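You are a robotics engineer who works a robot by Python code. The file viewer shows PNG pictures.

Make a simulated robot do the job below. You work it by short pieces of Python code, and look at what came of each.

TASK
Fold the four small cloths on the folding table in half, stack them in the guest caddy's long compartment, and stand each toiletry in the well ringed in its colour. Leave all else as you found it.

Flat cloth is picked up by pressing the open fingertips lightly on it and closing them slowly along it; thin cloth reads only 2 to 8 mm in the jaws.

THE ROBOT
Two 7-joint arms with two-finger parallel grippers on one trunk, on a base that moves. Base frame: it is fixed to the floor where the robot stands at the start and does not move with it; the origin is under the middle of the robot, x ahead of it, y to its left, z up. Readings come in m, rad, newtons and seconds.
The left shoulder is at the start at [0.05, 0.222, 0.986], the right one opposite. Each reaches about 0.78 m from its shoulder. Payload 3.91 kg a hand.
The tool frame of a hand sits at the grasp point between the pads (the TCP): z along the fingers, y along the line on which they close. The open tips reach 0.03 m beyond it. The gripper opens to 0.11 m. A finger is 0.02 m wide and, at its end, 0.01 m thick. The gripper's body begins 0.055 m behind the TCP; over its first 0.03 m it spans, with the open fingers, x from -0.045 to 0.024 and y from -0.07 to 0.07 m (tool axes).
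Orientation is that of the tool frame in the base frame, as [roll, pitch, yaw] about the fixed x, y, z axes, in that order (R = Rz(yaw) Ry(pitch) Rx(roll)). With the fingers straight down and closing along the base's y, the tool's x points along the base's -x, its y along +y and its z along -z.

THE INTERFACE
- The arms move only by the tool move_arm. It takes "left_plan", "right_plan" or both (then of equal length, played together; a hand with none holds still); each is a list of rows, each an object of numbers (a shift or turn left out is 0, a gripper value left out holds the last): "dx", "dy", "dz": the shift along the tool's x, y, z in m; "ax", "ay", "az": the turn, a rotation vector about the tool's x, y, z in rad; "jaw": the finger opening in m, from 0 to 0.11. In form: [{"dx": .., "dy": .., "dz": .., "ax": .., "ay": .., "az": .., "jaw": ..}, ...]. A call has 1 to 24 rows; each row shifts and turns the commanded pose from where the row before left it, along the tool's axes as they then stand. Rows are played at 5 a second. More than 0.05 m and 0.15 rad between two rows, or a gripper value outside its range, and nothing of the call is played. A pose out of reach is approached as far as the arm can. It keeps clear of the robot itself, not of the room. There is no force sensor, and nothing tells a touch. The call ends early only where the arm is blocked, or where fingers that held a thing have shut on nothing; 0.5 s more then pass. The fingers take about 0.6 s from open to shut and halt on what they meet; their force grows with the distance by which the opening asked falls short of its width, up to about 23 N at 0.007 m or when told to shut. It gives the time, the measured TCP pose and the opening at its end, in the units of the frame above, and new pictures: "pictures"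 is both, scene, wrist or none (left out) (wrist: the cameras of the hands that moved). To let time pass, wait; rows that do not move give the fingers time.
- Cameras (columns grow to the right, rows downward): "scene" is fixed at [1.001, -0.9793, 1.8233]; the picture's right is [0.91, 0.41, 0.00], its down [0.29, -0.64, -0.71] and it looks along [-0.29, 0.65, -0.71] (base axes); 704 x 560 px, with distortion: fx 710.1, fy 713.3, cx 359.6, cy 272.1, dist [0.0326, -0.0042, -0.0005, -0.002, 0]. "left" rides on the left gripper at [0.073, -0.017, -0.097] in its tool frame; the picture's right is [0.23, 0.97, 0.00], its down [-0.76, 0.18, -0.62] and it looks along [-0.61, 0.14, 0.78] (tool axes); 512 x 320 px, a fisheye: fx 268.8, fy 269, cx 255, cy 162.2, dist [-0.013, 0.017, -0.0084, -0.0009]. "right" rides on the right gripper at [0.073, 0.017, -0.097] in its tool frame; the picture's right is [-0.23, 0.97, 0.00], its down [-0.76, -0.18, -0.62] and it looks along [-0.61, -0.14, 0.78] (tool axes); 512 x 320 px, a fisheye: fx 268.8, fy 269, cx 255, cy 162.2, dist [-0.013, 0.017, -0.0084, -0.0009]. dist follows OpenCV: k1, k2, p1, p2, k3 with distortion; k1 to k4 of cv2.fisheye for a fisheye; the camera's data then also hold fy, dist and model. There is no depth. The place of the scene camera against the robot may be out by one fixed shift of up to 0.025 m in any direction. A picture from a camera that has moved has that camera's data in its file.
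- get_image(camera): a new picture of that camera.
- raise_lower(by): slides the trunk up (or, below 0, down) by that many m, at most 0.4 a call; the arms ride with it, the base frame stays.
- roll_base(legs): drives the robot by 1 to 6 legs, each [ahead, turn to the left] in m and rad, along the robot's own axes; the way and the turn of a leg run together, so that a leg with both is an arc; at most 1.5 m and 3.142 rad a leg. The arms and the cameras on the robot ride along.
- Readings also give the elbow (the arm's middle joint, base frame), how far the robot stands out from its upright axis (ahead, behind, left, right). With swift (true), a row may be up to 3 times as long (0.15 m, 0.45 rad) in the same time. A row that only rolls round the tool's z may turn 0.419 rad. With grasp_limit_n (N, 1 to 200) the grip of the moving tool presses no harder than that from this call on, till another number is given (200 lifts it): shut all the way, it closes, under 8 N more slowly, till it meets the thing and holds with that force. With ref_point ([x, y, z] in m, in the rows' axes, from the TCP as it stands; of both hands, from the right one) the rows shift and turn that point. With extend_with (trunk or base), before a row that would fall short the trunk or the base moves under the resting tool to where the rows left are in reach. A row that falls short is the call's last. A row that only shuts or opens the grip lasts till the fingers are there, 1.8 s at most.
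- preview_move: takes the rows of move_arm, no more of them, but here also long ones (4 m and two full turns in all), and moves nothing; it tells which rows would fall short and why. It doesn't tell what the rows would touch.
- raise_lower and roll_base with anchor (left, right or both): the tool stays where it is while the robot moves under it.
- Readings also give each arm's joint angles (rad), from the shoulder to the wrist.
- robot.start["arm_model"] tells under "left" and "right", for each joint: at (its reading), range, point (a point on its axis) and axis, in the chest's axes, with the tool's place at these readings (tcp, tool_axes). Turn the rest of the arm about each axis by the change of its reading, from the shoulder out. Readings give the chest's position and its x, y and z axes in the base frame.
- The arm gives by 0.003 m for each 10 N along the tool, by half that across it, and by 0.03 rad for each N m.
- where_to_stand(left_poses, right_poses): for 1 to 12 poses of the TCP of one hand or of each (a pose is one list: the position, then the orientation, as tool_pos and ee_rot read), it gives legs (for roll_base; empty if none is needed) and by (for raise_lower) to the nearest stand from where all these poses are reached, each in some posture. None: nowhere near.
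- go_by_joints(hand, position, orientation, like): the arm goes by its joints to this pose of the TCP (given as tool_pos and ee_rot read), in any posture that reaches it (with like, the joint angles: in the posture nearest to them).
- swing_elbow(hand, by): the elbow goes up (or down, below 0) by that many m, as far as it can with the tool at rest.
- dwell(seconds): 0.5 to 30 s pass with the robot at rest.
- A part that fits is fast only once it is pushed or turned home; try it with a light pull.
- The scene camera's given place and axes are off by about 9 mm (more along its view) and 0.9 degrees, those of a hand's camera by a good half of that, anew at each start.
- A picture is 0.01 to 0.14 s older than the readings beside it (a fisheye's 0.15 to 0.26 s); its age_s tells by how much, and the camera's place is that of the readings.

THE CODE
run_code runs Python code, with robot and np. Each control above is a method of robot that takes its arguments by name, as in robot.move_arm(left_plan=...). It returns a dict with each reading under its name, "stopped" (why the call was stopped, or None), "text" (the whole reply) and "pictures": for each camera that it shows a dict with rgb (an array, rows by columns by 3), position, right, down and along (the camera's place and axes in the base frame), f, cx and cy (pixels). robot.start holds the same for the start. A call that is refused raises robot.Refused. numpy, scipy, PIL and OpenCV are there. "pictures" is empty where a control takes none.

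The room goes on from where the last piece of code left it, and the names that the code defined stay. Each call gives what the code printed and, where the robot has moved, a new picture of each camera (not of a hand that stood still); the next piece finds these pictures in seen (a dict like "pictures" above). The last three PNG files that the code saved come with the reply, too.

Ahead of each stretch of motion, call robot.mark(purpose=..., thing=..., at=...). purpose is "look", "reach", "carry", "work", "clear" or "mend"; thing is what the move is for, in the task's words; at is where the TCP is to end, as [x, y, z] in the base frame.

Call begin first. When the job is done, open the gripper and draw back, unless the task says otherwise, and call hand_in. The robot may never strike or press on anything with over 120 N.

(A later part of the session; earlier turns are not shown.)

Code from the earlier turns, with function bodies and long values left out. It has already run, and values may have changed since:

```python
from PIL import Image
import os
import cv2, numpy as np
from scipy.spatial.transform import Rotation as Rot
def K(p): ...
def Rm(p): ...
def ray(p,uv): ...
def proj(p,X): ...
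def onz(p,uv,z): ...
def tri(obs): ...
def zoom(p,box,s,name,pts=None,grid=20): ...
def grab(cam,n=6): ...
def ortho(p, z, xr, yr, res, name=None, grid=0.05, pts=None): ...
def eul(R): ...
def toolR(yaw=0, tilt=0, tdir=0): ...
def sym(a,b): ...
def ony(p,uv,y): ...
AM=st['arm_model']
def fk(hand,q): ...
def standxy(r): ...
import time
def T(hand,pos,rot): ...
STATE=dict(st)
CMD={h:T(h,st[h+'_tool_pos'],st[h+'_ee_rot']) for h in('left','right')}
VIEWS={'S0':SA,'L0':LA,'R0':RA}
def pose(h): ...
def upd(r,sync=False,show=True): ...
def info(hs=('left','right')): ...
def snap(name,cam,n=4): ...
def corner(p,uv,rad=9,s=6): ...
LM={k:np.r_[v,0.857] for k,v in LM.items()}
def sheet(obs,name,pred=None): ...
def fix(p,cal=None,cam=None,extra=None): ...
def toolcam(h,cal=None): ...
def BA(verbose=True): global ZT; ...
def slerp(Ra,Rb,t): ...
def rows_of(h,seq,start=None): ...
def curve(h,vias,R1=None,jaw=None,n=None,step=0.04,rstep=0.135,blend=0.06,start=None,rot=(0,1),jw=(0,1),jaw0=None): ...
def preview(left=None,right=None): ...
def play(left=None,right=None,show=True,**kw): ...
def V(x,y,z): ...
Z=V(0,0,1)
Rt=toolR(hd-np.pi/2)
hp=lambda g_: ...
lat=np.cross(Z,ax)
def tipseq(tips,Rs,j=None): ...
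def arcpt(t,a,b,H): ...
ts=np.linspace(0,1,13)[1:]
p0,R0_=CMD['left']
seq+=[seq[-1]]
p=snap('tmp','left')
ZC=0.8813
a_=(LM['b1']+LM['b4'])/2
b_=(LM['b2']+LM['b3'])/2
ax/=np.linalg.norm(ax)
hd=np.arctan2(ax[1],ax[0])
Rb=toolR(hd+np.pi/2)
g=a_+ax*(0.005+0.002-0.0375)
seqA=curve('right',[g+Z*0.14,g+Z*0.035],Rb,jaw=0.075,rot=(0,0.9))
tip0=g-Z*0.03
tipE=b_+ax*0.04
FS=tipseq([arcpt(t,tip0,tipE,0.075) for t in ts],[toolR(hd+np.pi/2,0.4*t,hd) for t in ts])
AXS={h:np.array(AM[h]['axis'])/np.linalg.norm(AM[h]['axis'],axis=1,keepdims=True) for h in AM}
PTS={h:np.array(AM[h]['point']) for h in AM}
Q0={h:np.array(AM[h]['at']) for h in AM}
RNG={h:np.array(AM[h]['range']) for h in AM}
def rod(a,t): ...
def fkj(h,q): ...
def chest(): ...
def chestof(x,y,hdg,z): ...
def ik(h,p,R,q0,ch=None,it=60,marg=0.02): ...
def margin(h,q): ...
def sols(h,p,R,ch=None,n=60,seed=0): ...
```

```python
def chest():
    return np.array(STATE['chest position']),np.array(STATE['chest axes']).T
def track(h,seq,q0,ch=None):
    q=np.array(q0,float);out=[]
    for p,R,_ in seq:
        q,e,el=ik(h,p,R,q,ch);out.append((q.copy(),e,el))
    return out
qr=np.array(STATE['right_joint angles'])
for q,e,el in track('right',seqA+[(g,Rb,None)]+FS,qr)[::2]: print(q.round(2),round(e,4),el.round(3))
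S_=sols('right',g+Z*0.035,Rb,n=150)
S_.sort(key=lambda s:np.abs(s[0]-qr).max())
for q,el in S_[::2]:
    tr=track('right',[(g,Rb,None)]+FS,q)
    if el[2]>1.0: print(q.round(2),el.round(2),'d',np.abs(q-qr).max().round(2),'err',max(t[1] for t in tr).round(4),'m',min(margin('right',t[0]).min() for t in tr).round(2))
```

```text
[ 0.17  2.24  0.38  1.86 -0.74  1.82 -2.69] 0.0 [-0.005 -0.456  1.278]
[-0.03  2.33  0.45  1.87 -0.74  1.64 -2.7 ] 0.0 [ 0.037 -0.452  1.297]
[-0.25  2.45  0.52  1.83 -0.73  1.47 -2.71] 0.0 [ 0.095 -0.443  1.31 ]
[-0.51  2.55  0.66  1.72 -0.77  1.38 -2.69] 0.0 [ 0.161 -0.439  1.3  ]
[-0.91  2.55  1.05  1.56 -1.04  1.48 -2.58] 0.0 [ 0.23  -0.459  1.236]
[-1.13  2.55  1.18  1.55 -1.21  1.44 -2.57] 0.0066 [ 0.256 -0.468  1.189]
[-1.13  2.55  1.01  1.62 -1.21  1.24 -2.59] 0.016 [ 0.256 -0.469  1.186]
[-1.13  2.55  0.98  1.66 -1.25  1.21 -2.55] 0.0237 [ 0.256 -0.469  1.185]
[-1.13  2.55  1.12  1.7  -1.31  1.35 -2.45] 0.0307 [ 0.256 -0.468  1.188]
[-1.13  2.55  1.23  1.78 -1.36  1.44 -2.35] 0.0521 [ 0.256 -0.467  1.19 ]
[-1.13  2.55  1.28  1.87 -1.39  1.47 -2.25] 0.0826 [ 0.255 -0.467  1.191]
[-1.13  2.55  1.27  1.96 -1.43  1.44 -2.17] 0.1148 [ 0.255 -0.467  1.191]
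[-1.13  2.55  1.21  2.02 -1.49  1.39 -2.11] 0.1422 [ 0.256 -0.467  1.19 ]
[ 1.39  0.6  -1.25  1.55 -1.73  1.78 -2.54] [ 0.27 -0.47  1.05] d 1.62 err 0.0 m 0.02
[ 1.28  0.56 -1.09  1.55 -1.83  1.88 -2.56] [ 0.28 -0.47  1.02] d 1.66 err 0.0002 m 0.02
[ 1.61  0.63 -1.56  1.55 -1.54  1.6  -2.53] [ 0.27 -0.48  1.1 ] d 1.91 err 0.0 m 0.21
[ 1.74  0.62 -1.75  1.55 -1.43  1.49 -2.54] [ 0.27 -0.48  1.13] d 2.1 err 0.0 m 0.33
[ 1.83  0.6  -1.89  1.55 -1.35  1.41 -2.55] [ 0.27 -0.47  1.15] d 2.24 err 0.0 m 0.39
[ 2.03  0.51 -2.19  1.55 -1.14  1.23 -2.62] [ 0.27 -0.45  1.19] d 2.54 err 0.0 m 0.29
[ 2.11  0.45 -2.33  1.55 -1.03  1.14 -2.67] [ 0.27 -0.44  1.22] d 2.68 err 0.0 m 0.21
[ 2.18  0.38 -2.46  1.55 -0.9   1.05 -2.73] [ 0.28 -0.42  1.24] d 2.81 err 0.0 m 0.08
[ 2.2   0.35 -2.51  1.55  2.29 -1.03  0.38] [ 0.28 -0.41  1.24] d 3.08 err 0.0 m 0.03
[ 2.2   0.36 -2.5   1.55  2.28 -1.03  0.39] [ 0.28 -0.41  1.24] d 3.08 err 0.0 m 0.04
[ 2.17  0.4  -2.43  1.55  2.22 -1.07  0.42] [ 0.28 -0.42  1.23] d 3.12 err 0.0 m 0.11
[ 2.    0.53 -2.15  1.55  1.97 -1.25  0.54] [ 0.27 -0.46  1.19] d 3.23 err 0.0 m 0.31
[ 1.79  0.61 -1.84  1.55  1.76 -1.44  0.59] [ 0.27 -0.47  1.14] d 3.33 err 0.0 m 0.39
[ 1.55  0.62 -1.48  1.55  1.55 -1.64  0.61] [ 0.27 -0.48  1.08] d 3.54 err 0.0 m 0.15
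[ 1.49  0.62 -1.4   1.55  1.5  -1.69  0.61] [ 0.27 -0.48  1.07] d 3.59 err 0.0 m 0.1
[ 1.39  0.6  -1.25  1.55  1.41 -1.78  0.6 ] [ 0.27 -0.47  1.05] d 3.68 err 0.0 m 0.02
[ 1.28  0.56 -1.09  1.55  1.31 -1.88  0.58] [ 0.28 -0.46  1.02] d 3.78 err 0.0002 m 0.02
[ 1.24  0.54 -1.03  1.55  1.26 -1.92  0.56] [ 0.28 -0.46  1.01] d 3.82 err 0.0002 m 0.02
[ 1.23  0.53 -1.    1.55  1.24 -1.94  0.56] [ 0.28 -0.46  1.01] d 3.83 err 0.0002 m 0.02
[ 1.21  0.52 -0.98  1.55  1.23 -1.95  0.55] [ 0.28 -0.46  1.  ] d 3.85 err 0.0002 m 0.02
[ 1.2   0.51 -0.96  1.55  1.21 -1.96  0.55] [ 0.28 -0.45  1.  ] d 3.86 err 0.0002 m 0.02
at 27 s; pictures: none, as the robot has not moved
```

```python
robot.mark(purpose='reach',thing='blue cloth',at=g.tolist())
pre=g+Z*0.10
q,e,el=ik('right',pre,Rb,[1.74,0.62,-1.75,1.55,-1.43,1.49,-2.54]);print(q,e,el)
c,C=chest()
for t in np.linspace(0,1,6): print(C@fkj('right',qr+(q-qr)*t)[0]+c)
r=robot.go_by_joints(hand='right',position=pre.tolist(),orientation=eul(Rb).tolist(),like=q.tolist())
CMD['right']=(pre,Rb);upd(r)
seq=curve('right',[g+Z*0.03],Rb,jaw=0.075,n=3);seq+=[seq[-1]]
r=play(right=seq)
p=snap('R3','right');ortho(fix(p),0.851,(0.39,0.66),(-0.45,-0.12),0.0004,'a.png',grid=0.02,pts=[LM[k] for k in('b1','b2','b3','b4')]+[g+ax*0.0375,g-ax*0.0375]);
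```

```text
[ 1.8424  0.6052 -1.6998  1.5128 -1.3501  1.611  -2.5585] 4.774383265460515e-05 [ 0.2665 -0.4726  1.1531]
[ 0.2492 -0.4419  1.1864]
[ 0.2465 -0.5094  1.1245]
[ 0.3016 -0.5165  1.0471]
[ 0.3899 -0.4649  0.9958]
[ 0.4678 -0.3882  0.9762]
[ 0.5213 -0.338   0.979 ]
t 31.0 stopped None base [0.1116, -0.0159, -0.348] chest [0.1129, -0.0193, 1.0858]
  left [0.5309 0.3104 1.0134] err mm [-0.  -0.5  0.1] rot [-0.005 -0.     0.001] gap 0.0752 q [-1.134, 1.435, 1.6, 2.012, 1.728, -2.009, -0.78] elb [0.317, 0.46, 1.078]
  right [ 0.522  -0.3386  0.9789] err mm [ 0.6 -0.6 -0.1] rot [-0.    -0.002 -0.002] gap 0.1098 q [1.812, 0.607, -1.653, 1.508, -1.377, 1.637, -2.553] elb [0.268, -0.474, 1.145]
t 32.1 stopped None base [0.1116, -0.0159, -0.348] chest [0.1129, -0.0192, 1.0858]
  right [ 0.5211 -0.3382  0.9091] err mm [-0.3 -0.2  0.1] rot [-0.    -0.002 -0.002] gap 0.0752 q [1.689, 0.623, -1.698, 1.552, -1.473, 1.513, -2.532] elb [0.269, -0.478, 1.113]
at 32 s; pictures: scene, right, a.png
```

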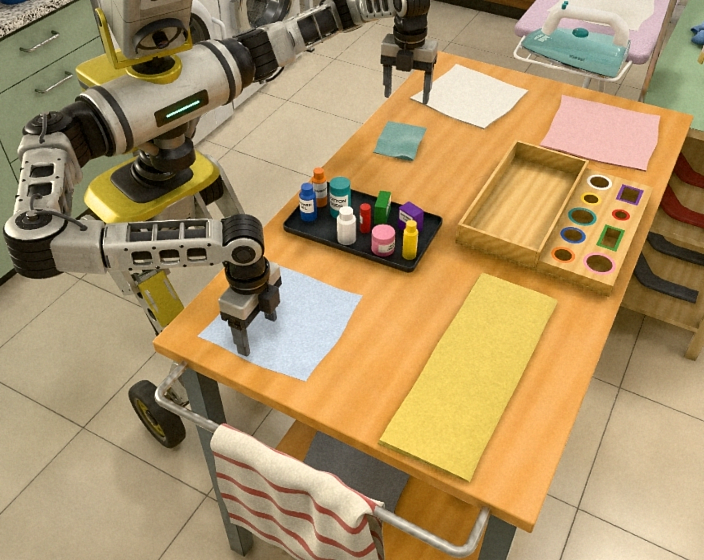

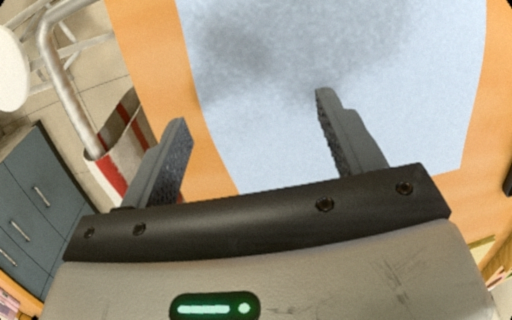

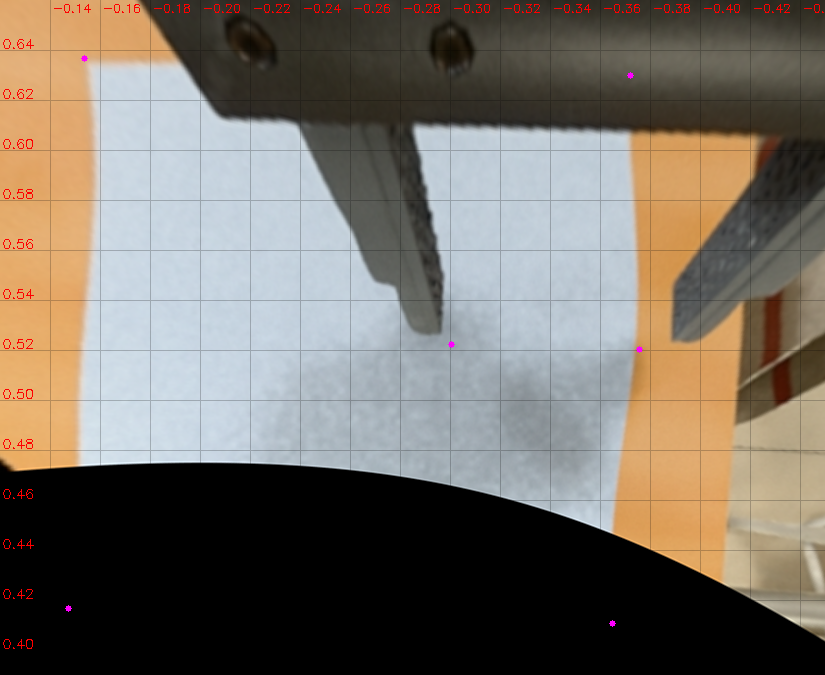

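```python
def pinch(h,g,R,ax,w=0.075,creep=0.0007,stepj=0.007):
    js=list(np.arange(w-stepj,0.011,-stepj))+[0.0]
    seq=[(g-ax*creep*(i+1),R,j) for i,j in enumerate(js)]
    return seq+[(seq[-1][0],R,0.0)]
g=g+ax*0.0005
r=play(right=[(g+Z*d,Rb,None) for d in (0.013,0.004,0)])
press=pose('right')[0][2]-g[2];print('press',press)
if 0.001<press<0.0045:
    robot.mark(purpose='work',thing='blue cloth',at=[0.526,-0.18,0.894])
    r=play(right=pinch('right',g,Rb,ax))
p=snap('tmp','right');zoom(p,(0,0,512,320),3,'l.png')
zoom(snap('tmps','scene'),(180,240,380,390),6,'s.png')
```

```text
t 33.1 stopped None base [0.1116, -0.0159, -0.348] chest [0.1127, -0.0191, 1.0863]
  right [ 0.5214 -0.3382  0.8807] err mm [0.1 0.3 1.7] rot [ 0.003 -0.004 -0.002] gap 0.0752 q [1.655, 0.62, -1.742, 1.552, -1.499, 1.445, -2.532] elb [0.27, -0.478, 1.104]
press 0.0017000000000000348
t 47.0 stopped None base [0.1116, -0.0159, -0.348] chest [0.1127, -0.0192, 1.0862]
  right [ 0.5224 -0.3321  0.8809] err mm [ 0.8 -0.6  1.9] rot [-0.001 -0.004 -0.002] gap 0.0027 q [1.653, 0.606, -1.738, 1.553, -1.503, 1.449, -2.517] elb [0.274, -0.476, 1.104]
at 47 s; pictures: scene, right, l.png, s.png
```

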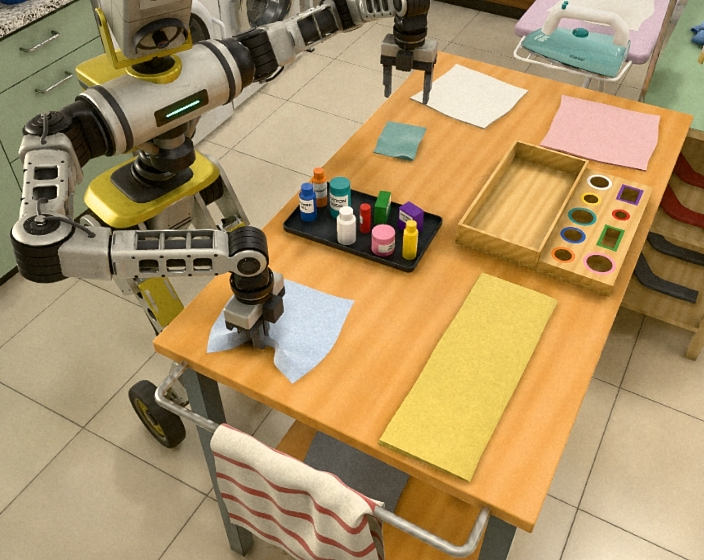

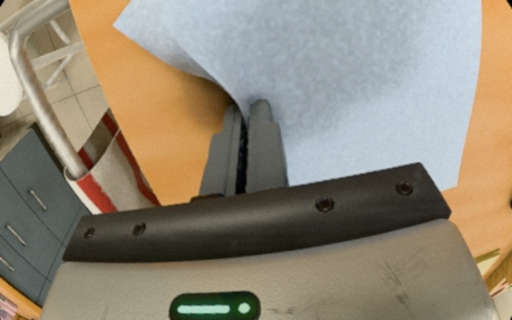

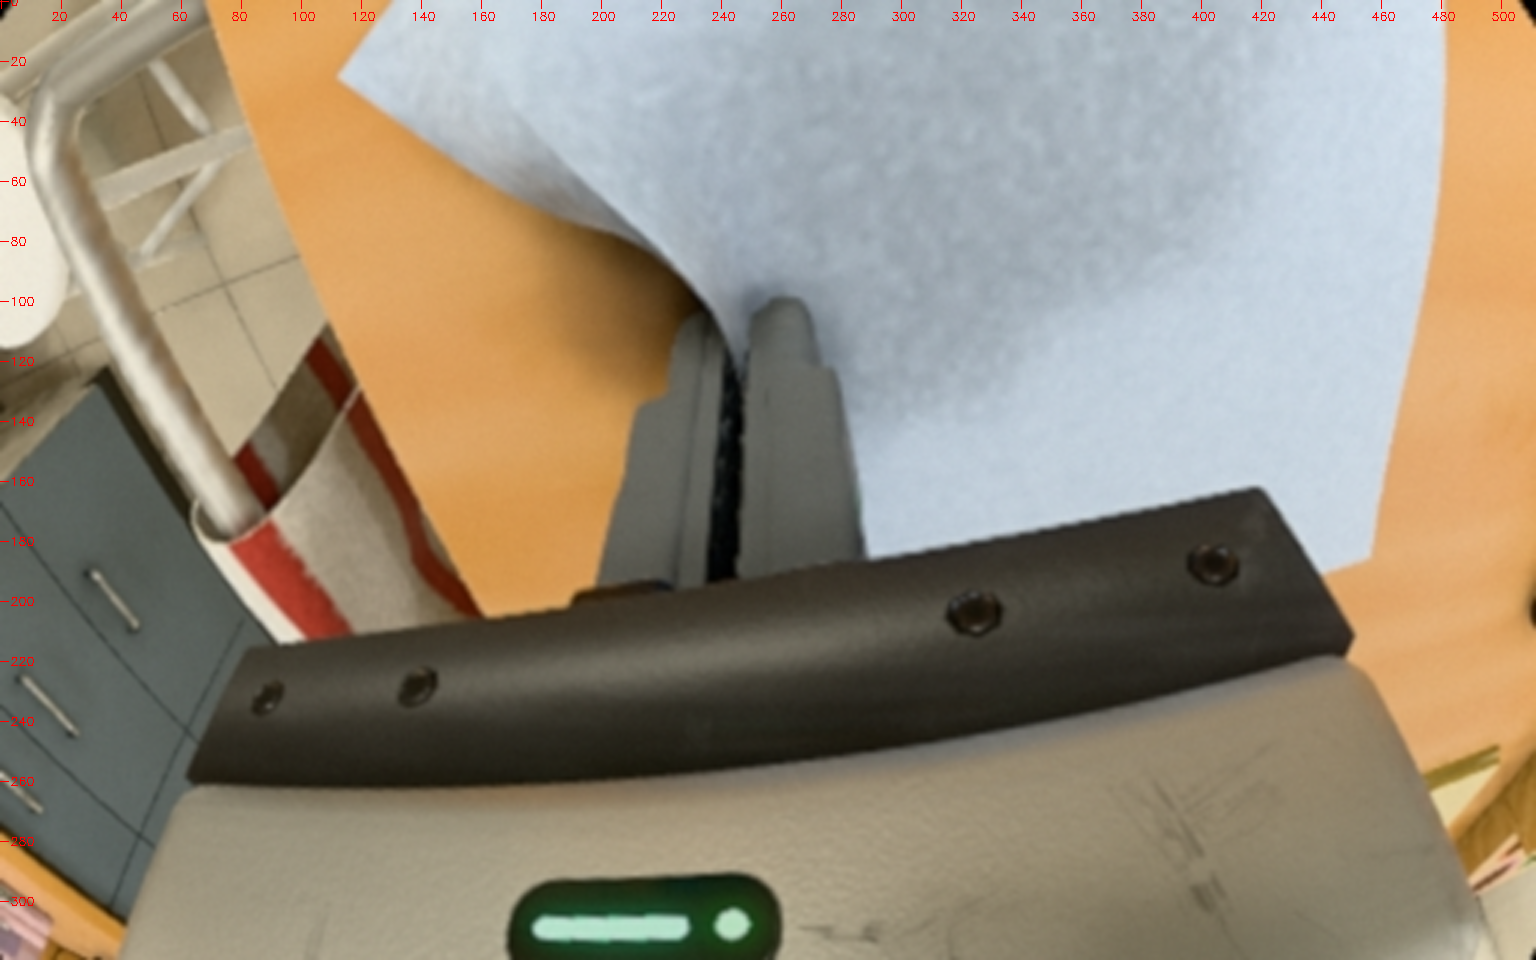

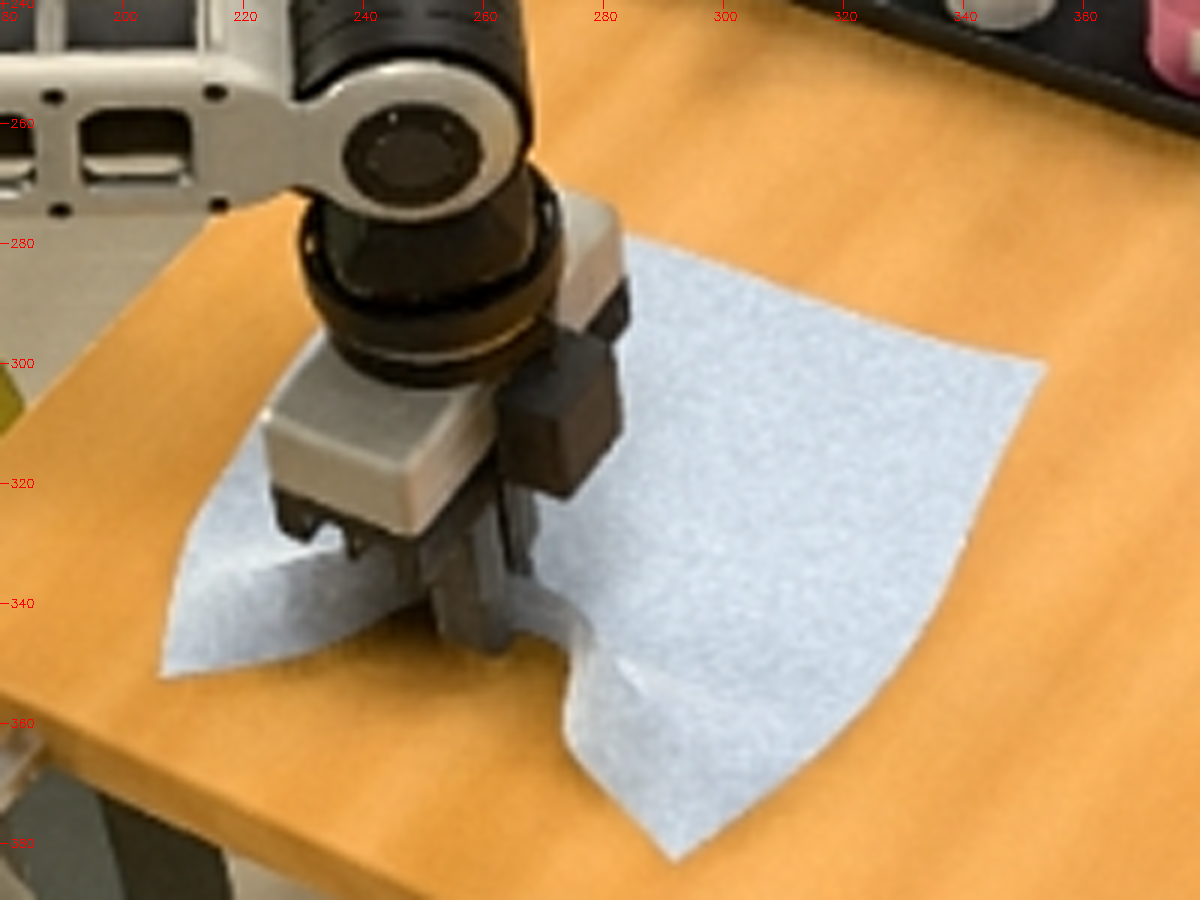

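```python
c1=onz(fix(VIEWS['tmps']),corner(VIEWS['tmps'],(354,300.5)),0.851)[0];print(c1,onz(fix(VIEWS['tmps']),[(290,280),(320,291)],0.851))
ortho(fix(VIEWS['tmps']),0.851,(0.39,0.66),(-0.42,-0.12),0.0004,'a.png',grid=0.02);
lat=np.cross(Z,ax)
near=onz(fix(VIEWS['tmps']),[(306,286)],0.851)[0];print(near)
tip0=pose('right')[0]-Z*0.03;D=(tip0-near)@ax;print('D',D)
tipE=tip0-ax*(D-(0.222-D-0.012));tipE[2]=0.867;print(tipE)
FS=tipseq([arcpt(t,tip0,tipE,0.07) for t in ts],[toolR(hd+np.pi/2,0.45*t,hd) for t in ts])
preview(right=FS)
r=play(right=FS[:8])
p=snap('tmp','right');
zoom(snap('tmps','scene'),(200,220,400,380),6,'s.png')
```

```text
[ 0.6285 -0.1722  0.851 ] [[ 0.4951 -0.176   0.851 ]
 [ 0.5599 -0.178   0.851 ]]
[ 0.5301 -0.1774  0.851 ]
D 0.15485494994508625
[ 0.5253 -0.2324  0.867 ]
preview: every row is in reach
t 49.0 stopped None base [0.1116, -0.0159, -0.348] chest [0.1129, -0.0192, 1.0862]
  right [ 0.5252 -0.249   0.9525] err mm [ 0.3 -0.5  0.2] rot [ 0.001 -0.002 -0.002] gap 0.0023 q [1.824, 0.288, -1.744, 1.546, -1.51, 1.714, -2.234] elb [0.329, -0.403, 1.156]
at 49 s; pictures: scene, right, a.png, s.png
```

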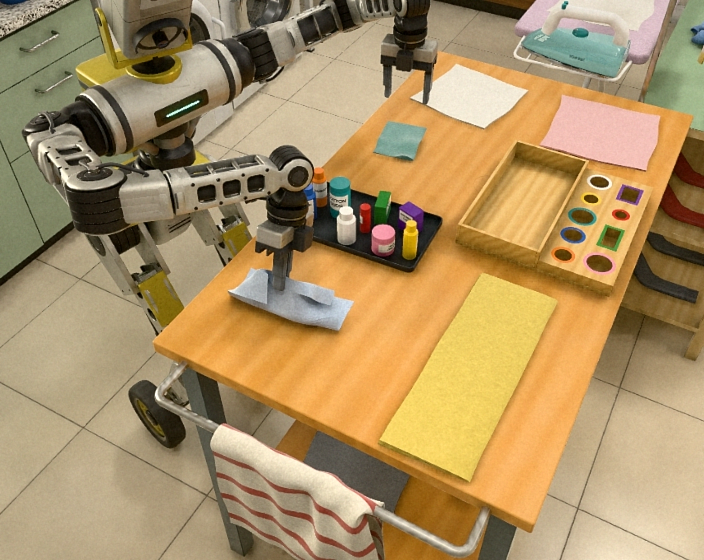

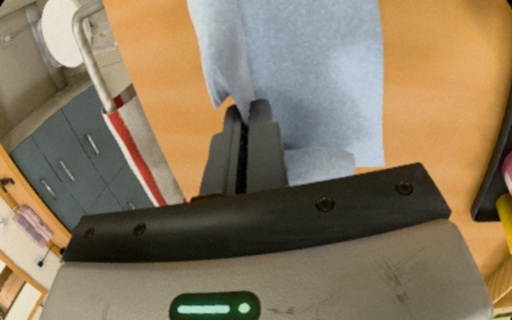

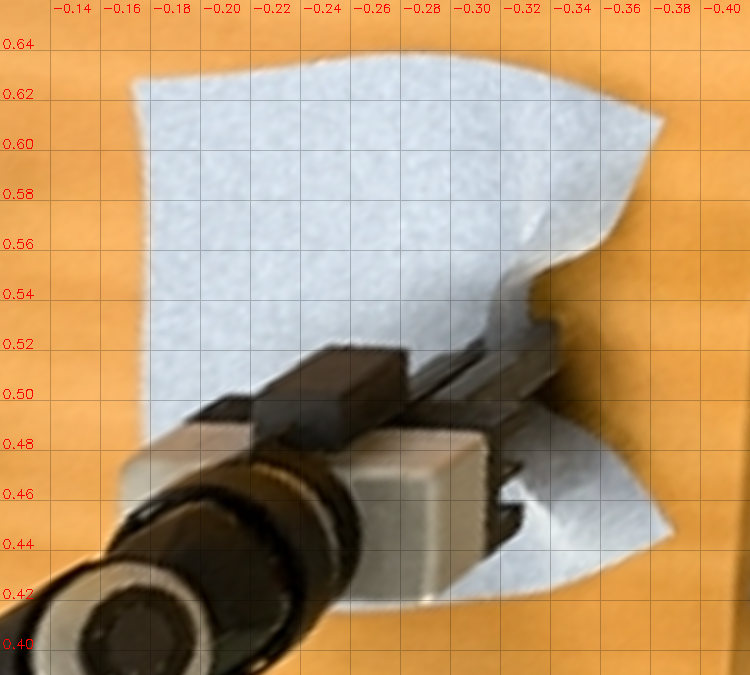

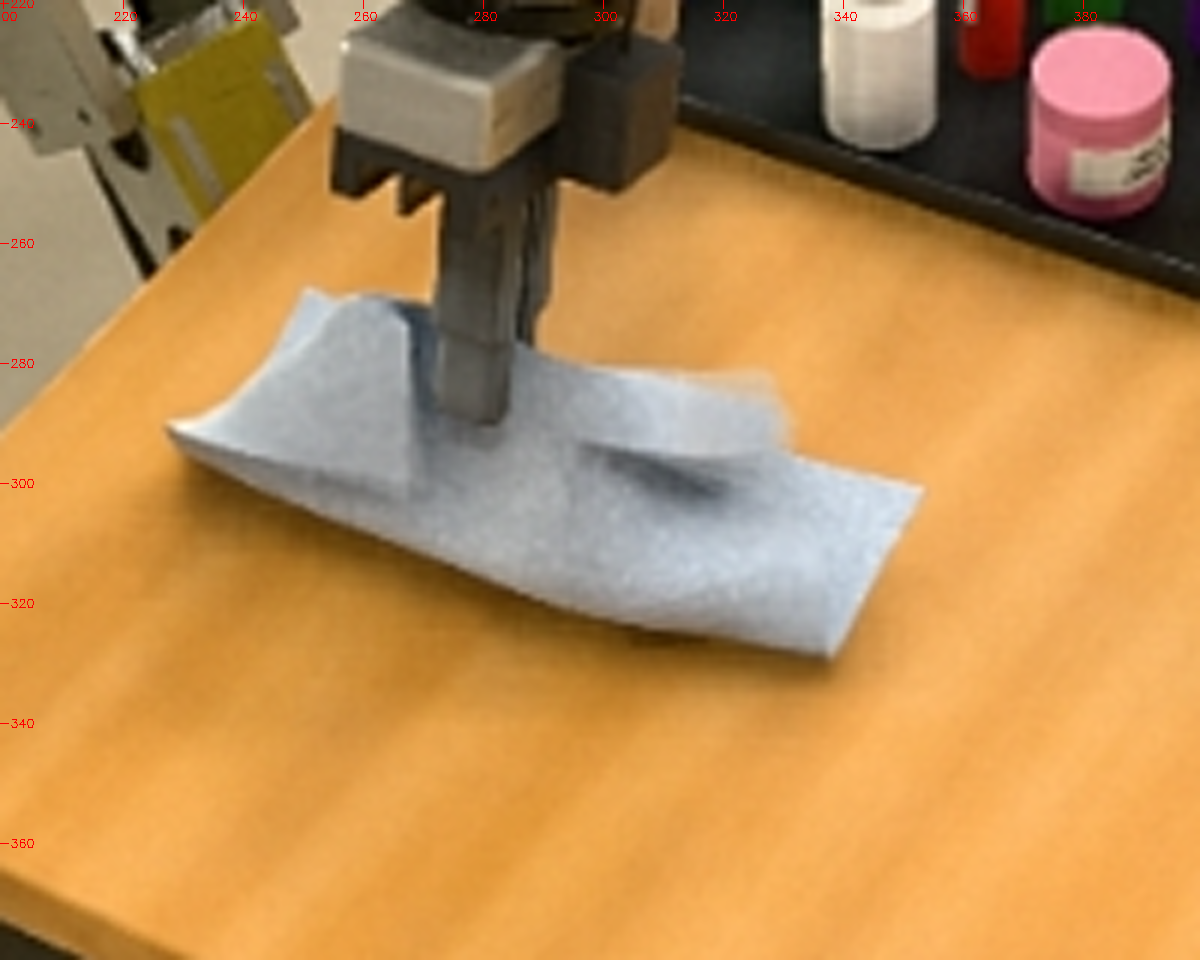

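```python
r=play(right=FS[8:]+[FS[-1]])
p=snap('tmp','right');
ortho(fix(snap('tmps','scene')),0.853,(0.39,0.66),(-0.36,-0.12),0.0004,'a.png',grid=0.02);
zoom(VIEWS['tmps'],(200,220,400,380),6,'s.png')
```

```text
t 52.6 stopped None base [0.1116, -0.0159, -0.348] chest [0.1128, -0.0193, 1.0862]
  right [ 0.5254 -0.2197  0.8938] err mm [-0.3 -0.3 -0.2] rot [-0.002  0.    -0.002] gap 0.0023 q [1.742, 0.117, -1.855, 1.496, -1.611, 1.712, -2.112] elb [0.357, -0.36, 1.131]
at 53 s; pictures: scene, right, a.png, s.png
```

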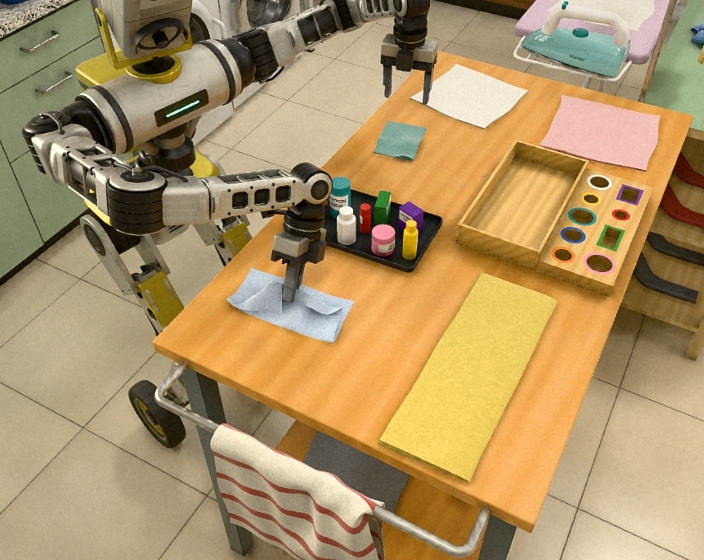

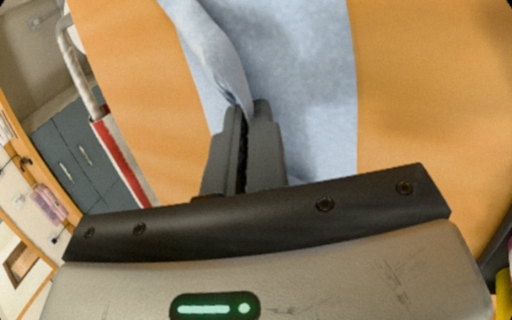

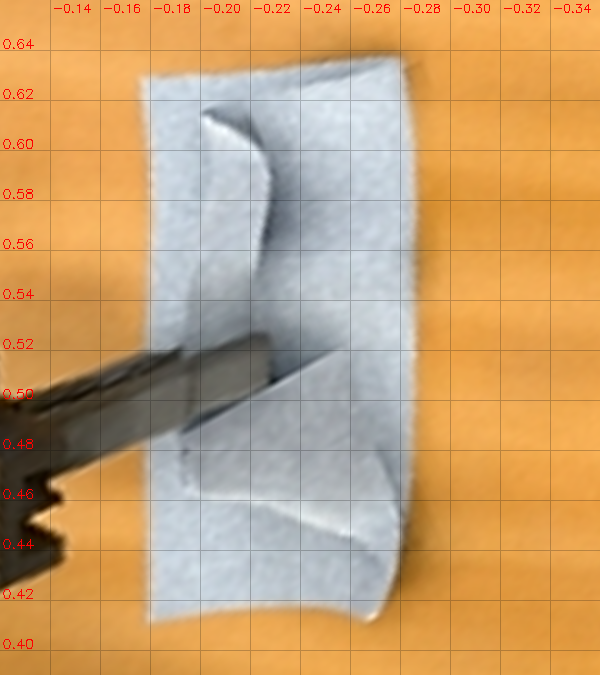

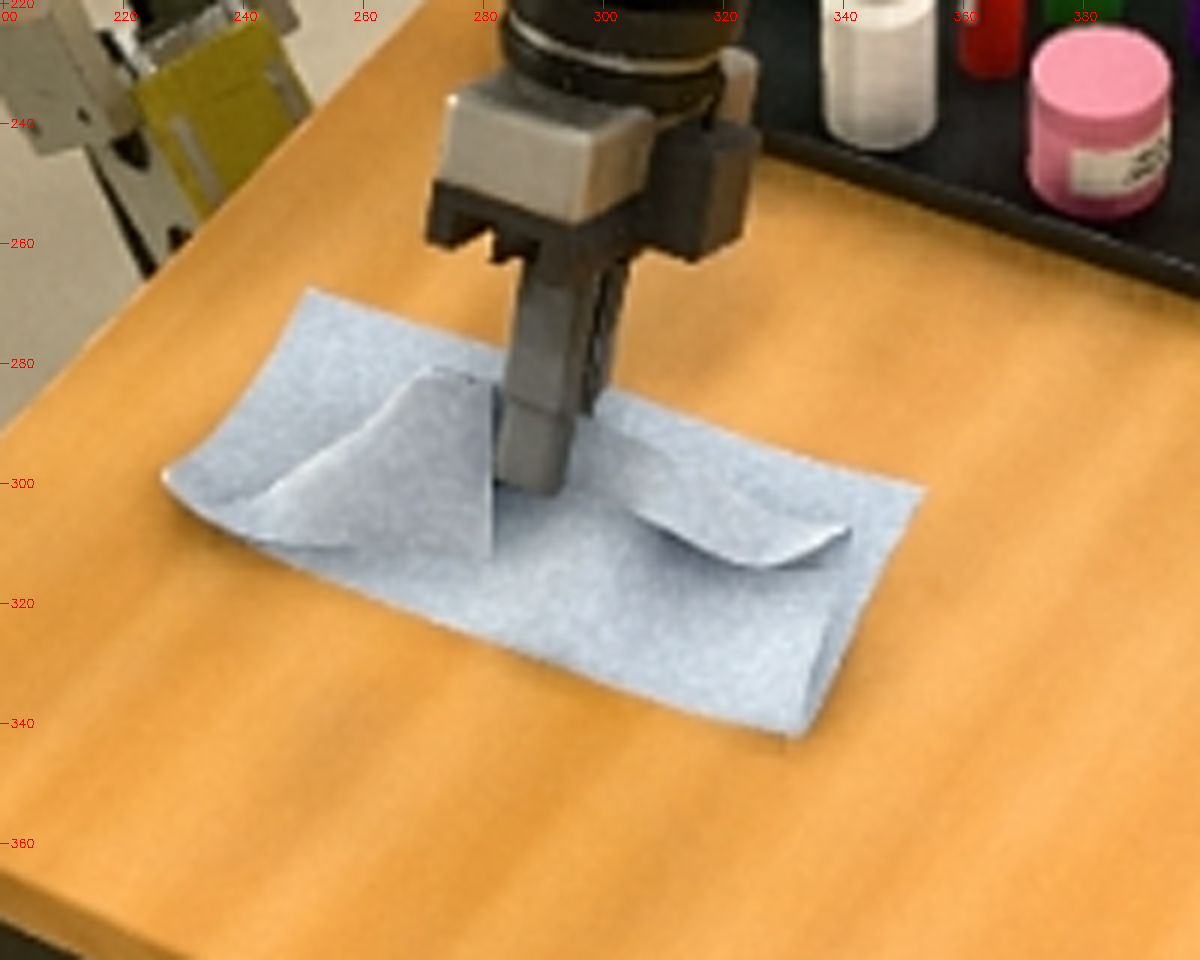

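```python
p0,R0_=CMD['right']
robot.mark(purpose='clear',thing='blue cloth',at=(p0+Z*0.075).tolist())
seq=[(p0+Z*0.004,R0_,0.02),(p0+Z*0.012,slerp(R0_,Rb,0.15),0.045),(p0+Z*0.028+ax*0.004,slerp(R0_,Rb,0.4),0.065),(p0+Z*0.055+ax*0.012,slerp(R0_,Rb,0.7),0.075),(p0+Z*0.075+ax*0.02,Rb,0.075)]
seq+=[seq[-1]]
r=play(right=seq)
ortho(fix(snap('tmps','scene')),0.853,(0.39,0.66),(-0.36,-0.12),0.0004,'a.png',grid=0.02);
zoom(VIEWS['tmps'],(200,220,400,380),6,'s.png')
```

```text
t 54.1 stopped None base [0.1116, -0.0158, -0.348] chest [0.113, -0.0192, 1.0863]
  right [ 0.526  -0.2401  0.9695] err mm [ 0.9 -0.7  0.5] rot [ 0.003 -0.003 -0.002] gap 0.0749 q [1.785, 0.41, -1.625, 1.55, -1.374, 1.602, -2.316] elb [0.31, -0.432, 1.145]
at 54 s; pictures: scene, right, a.png, s.png
```

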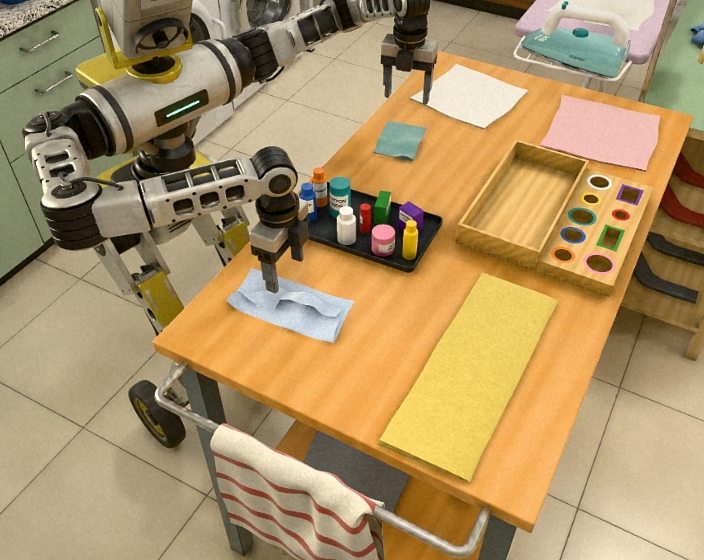

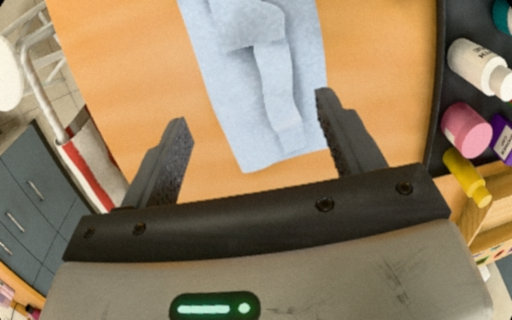

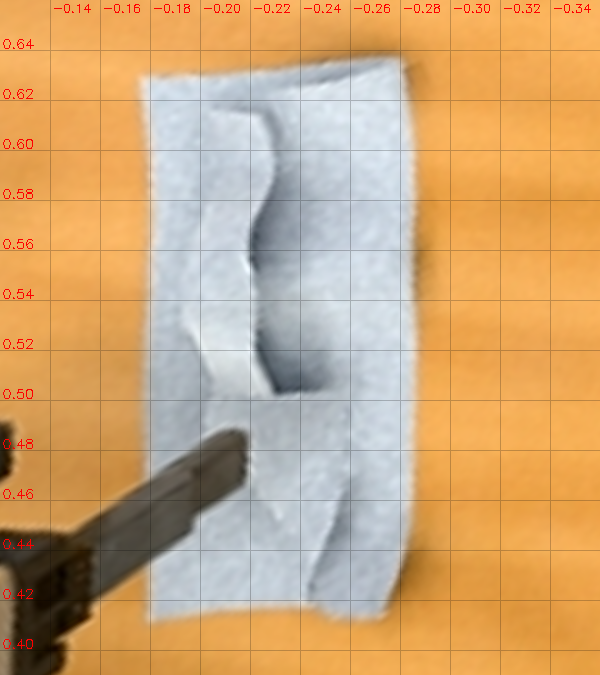

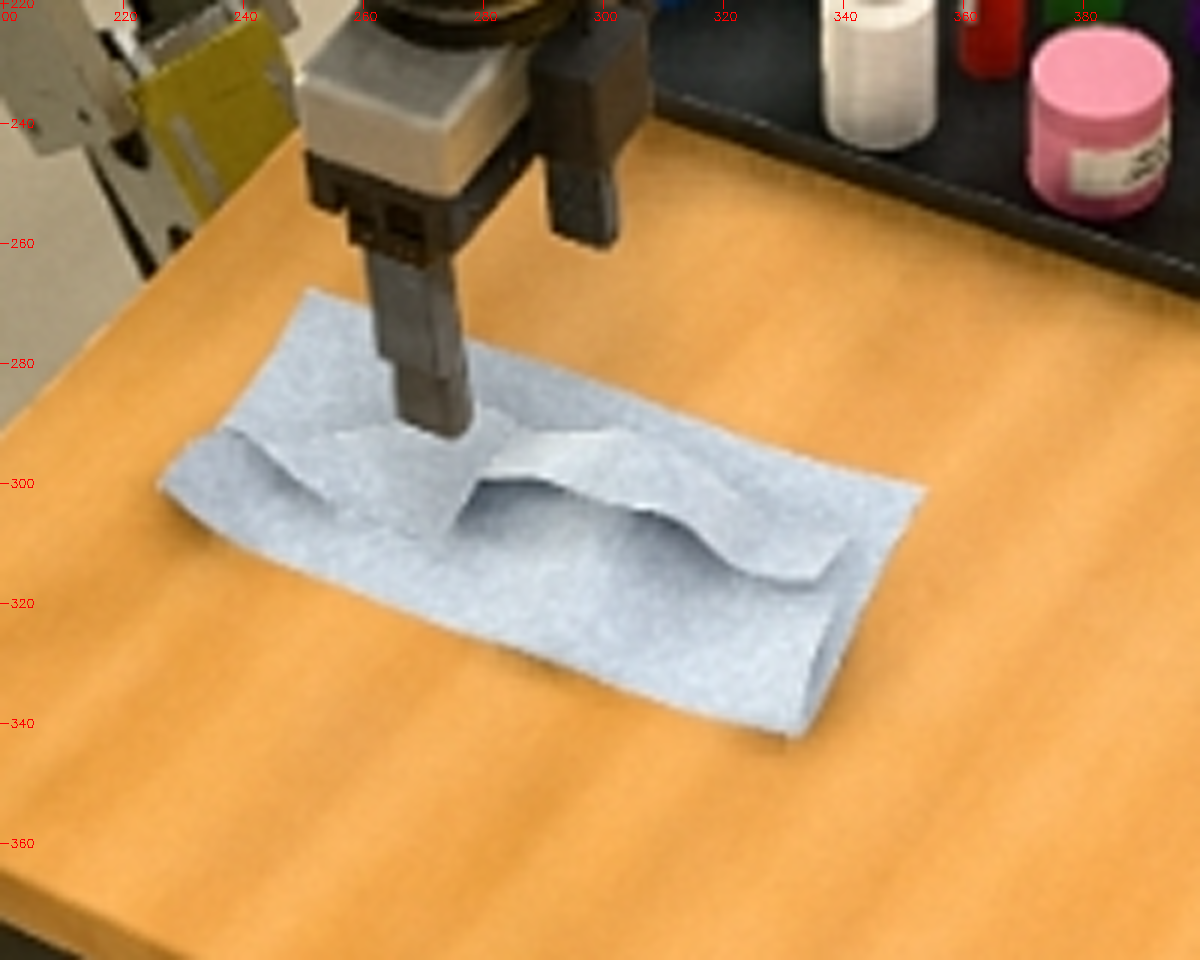

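```python
time.sleep(1.0)
p=snap('tmp','right',8);s_=snap('tmps','scene',8)
def enh(name,k=3.0):
    a=np.array(Image.open(name)).astype(np.float32);m=cv2.GaussianBlur(a,(0,0),30);Image.fromarray(np.clip(m*0.8+(a-m)*k,0,255).astype(np.uint8)).save(name)
zoom(p,(160,0,360,190),6,'l.png',grid=10);enh('l.png')
zoom(s_,(215,255,365,355),9,'s.png',grid=10);enh('s.png')
ortho(fix(p),0.858,(0.42,0.66),(-0.31,-0.15),0.0003,'a.png',grid=0.02);enh('a.png',2.5)
```

```text
at 54 s; pictures: l.png, s.png, a.png
```

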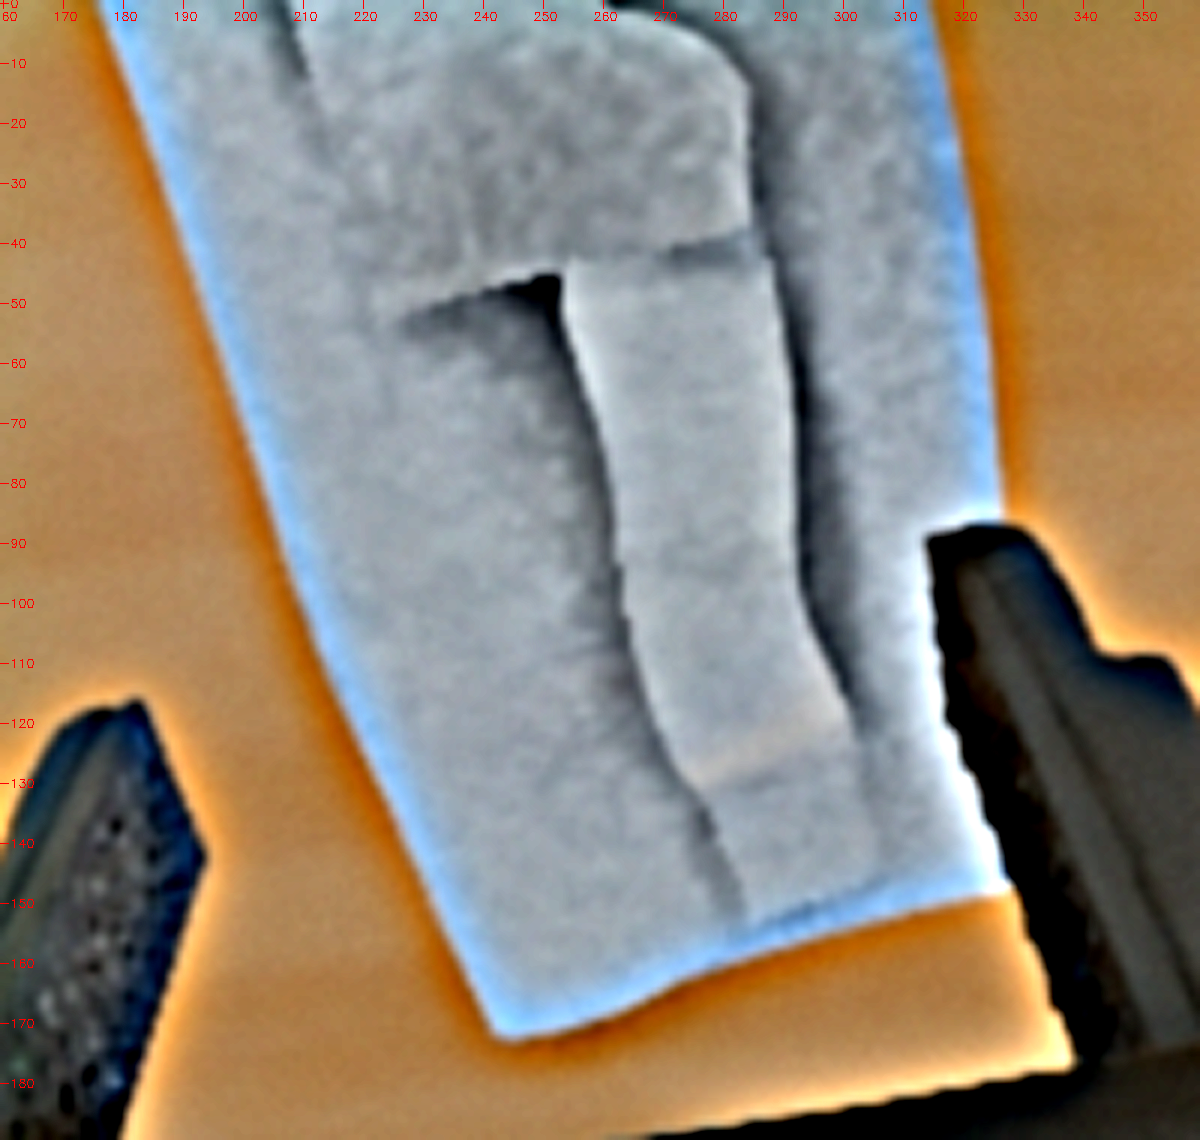

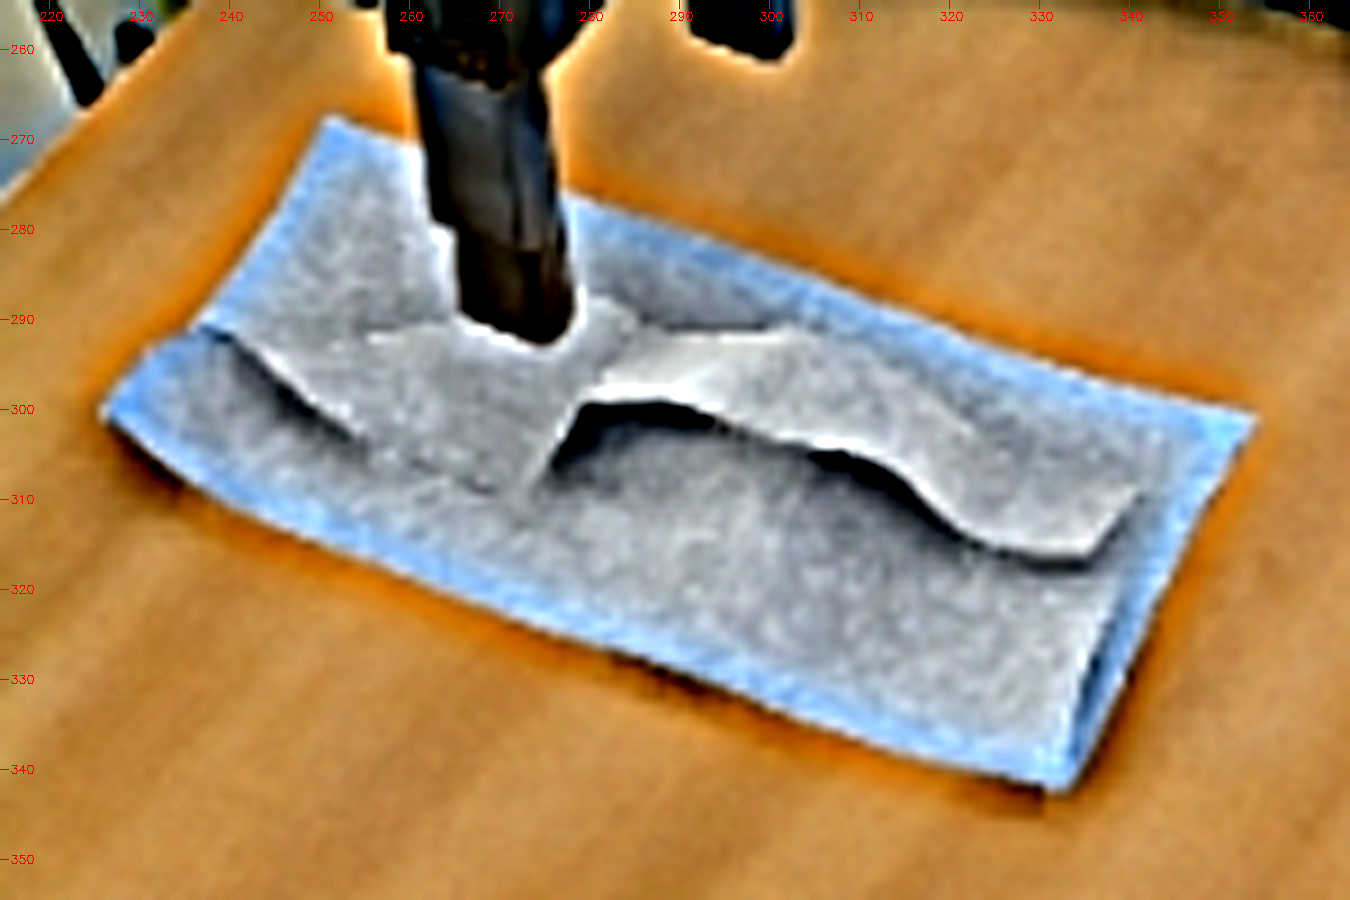

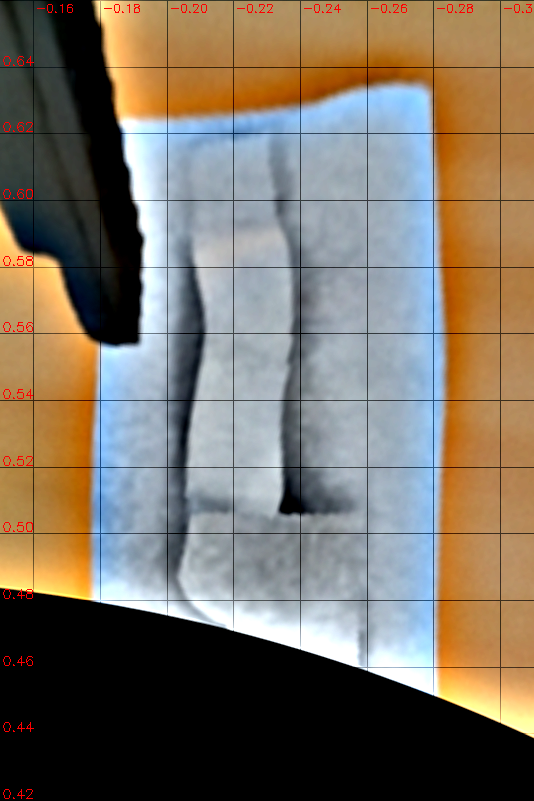

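```python
p=fix(VIEWS['tmp']);s_=fix(VIEWS['tmps'])
for nm,a,b in [('cave',(279,299.5),(253,45)),('ear',(273,309),(224,54)),('far corner',(341,308.5),(283,151)),('edge',(335.5,316.5),(276,131)),('hinge',(285,291),(286,40)),('crease end',(333.5,342),(243,172.5)),('bottom corner',(354,300.5),(328,148))]:
    print(nm,tri([(s_,a),(p,b)]))
# the lip's edge: intersect scene rays with the wrist picture's edge line
edge_w=np.array([(253,45),(258,65),(262,85),(264,102),(269,120),(276,131),(283,151)],float)
dense=np.vstack([np.linspace(edge_w[i],edge_w[i+1],20) for i in range(len(edge_w)-1)])
for a in [(288,299),(298,302.5),(309,305),(316,309.5),(323,314.5),(330,316)]:
    b=min((tri([(s_,a),(p,w)]) for w in dense),key=lambda t:t[1][0]);print(a,b[0],round(b[1][0],4))
```

```text
cave (array([ 0.5053, -0.234 ,  0.8586]), [0.0010478423164456054, 0.0010478423164454853])
ear (array([ 0.5066, -0.2587,  0.8581]), [0.0009906870351837189, 0.000990687035183662])
far corner (array([ 0.6175, -0.2242,  0.8672]), [0.009326895043940202, 0.009326895043940317])
edge (array([ 0.6074, -0.2276,  0.8451]), [0.009290206987057029, 0.009290206987056912])
hinge (array([ 0.506 , -0.2088,  0.8587]), [0.0030045822452233434, 0.0030045822452232176])
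crease end (array([ 0.6376, -0.2794,  0.8532]), [4.708375892502779e-05, 4.708375892506175e-05])
bottom corner (array([ 0.6291, -0.1822,  0.8561]), [0.003915505563641363, 0.003915505563641333])
(288, 299) [ 0.5232 -0.2333  0.8668] 0.0
(298, 302.5) [ 0.5448 -0.235   0.8689] 0.0
(309, 305) [ 0.5678 -0.2358  0.8733] 0.0001
(316, 309.5) [ 0.581  -0.2344  0.8662] 0.0001
(323, 314.5) [ 0.5943 -0.2333  0.8578] 0.0001
(330, 316) [ 0.6078 -0.2321  0.8589] 0.0001
at 54 s; pictures: none, as the robot has not moved
```

```python
def padpose(x,y,z,R,w,side=-1):   # TCP for a pad's face (tool y = side*w/2) with its tip at x,y,z
    return V(x,y,z)-R[:,2]*0.0313-R[:,1]*side*w/2
path=[(-0.243,0.859),(-0.233,0.860),(-0.227,0.866),(-0.219,0.872),(-0.208,0.874),(-0.196,0.871),(-0.185,0.865),(-0.175,0.860),(-0.163,0.860)]
P=[padpose(0.533,y,z,Rb,0.075) for y,z in path]
robot.mark(purpose='mend',thing='blue cloth',at=P[-1].tolist())
seq=curve('right',[P[0]+Z*0.03,P[0]],n=4)+[(q,Rb,None) for q in P[1:]]
seq+=[(P[-1]+V(0,0.006,0.015),Rb,None),(P[-1]+V(-0.005,0.0,0.04),Rb,None),(P[-1]+V(-0.01,-0.015,0.06),Rb,None)]
seq+=[seq[-1]]*2
print(P[-1])
r=play(right=seq)
p=snap('tmp','right',6);s_=snap('tmps','scene',8)
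zoom(s_,(215,245,375,355),8,'s.png',grid=10);enh('s.png',2.5)
ortho(fix(p),0.856,(0.40,0.66),(-0.31,-0.13),0.0003,'a.png',grid=0.02);enh('a.png',2.5)
```

```text
[ 0.5341 -0.1255  0.8913]
t 57.6 stopped None base [0.1116, -0.0158, -0.348] chest [0.113, -0.0191, 1.087]
  right [ 0.5242 -0.1407  0.951 ] err mm [ 0.1 -0.2 -0.3] rot [ 0.    -0.002 -0.   ] gap 0.0749 q [1.754, 0.166, -1.621, 1.508, -1.391, 1.56, -2.119] elb [0.35, -0.372, 1.14]
at 58 s; pictures: scene, right, s.png, a.png
```

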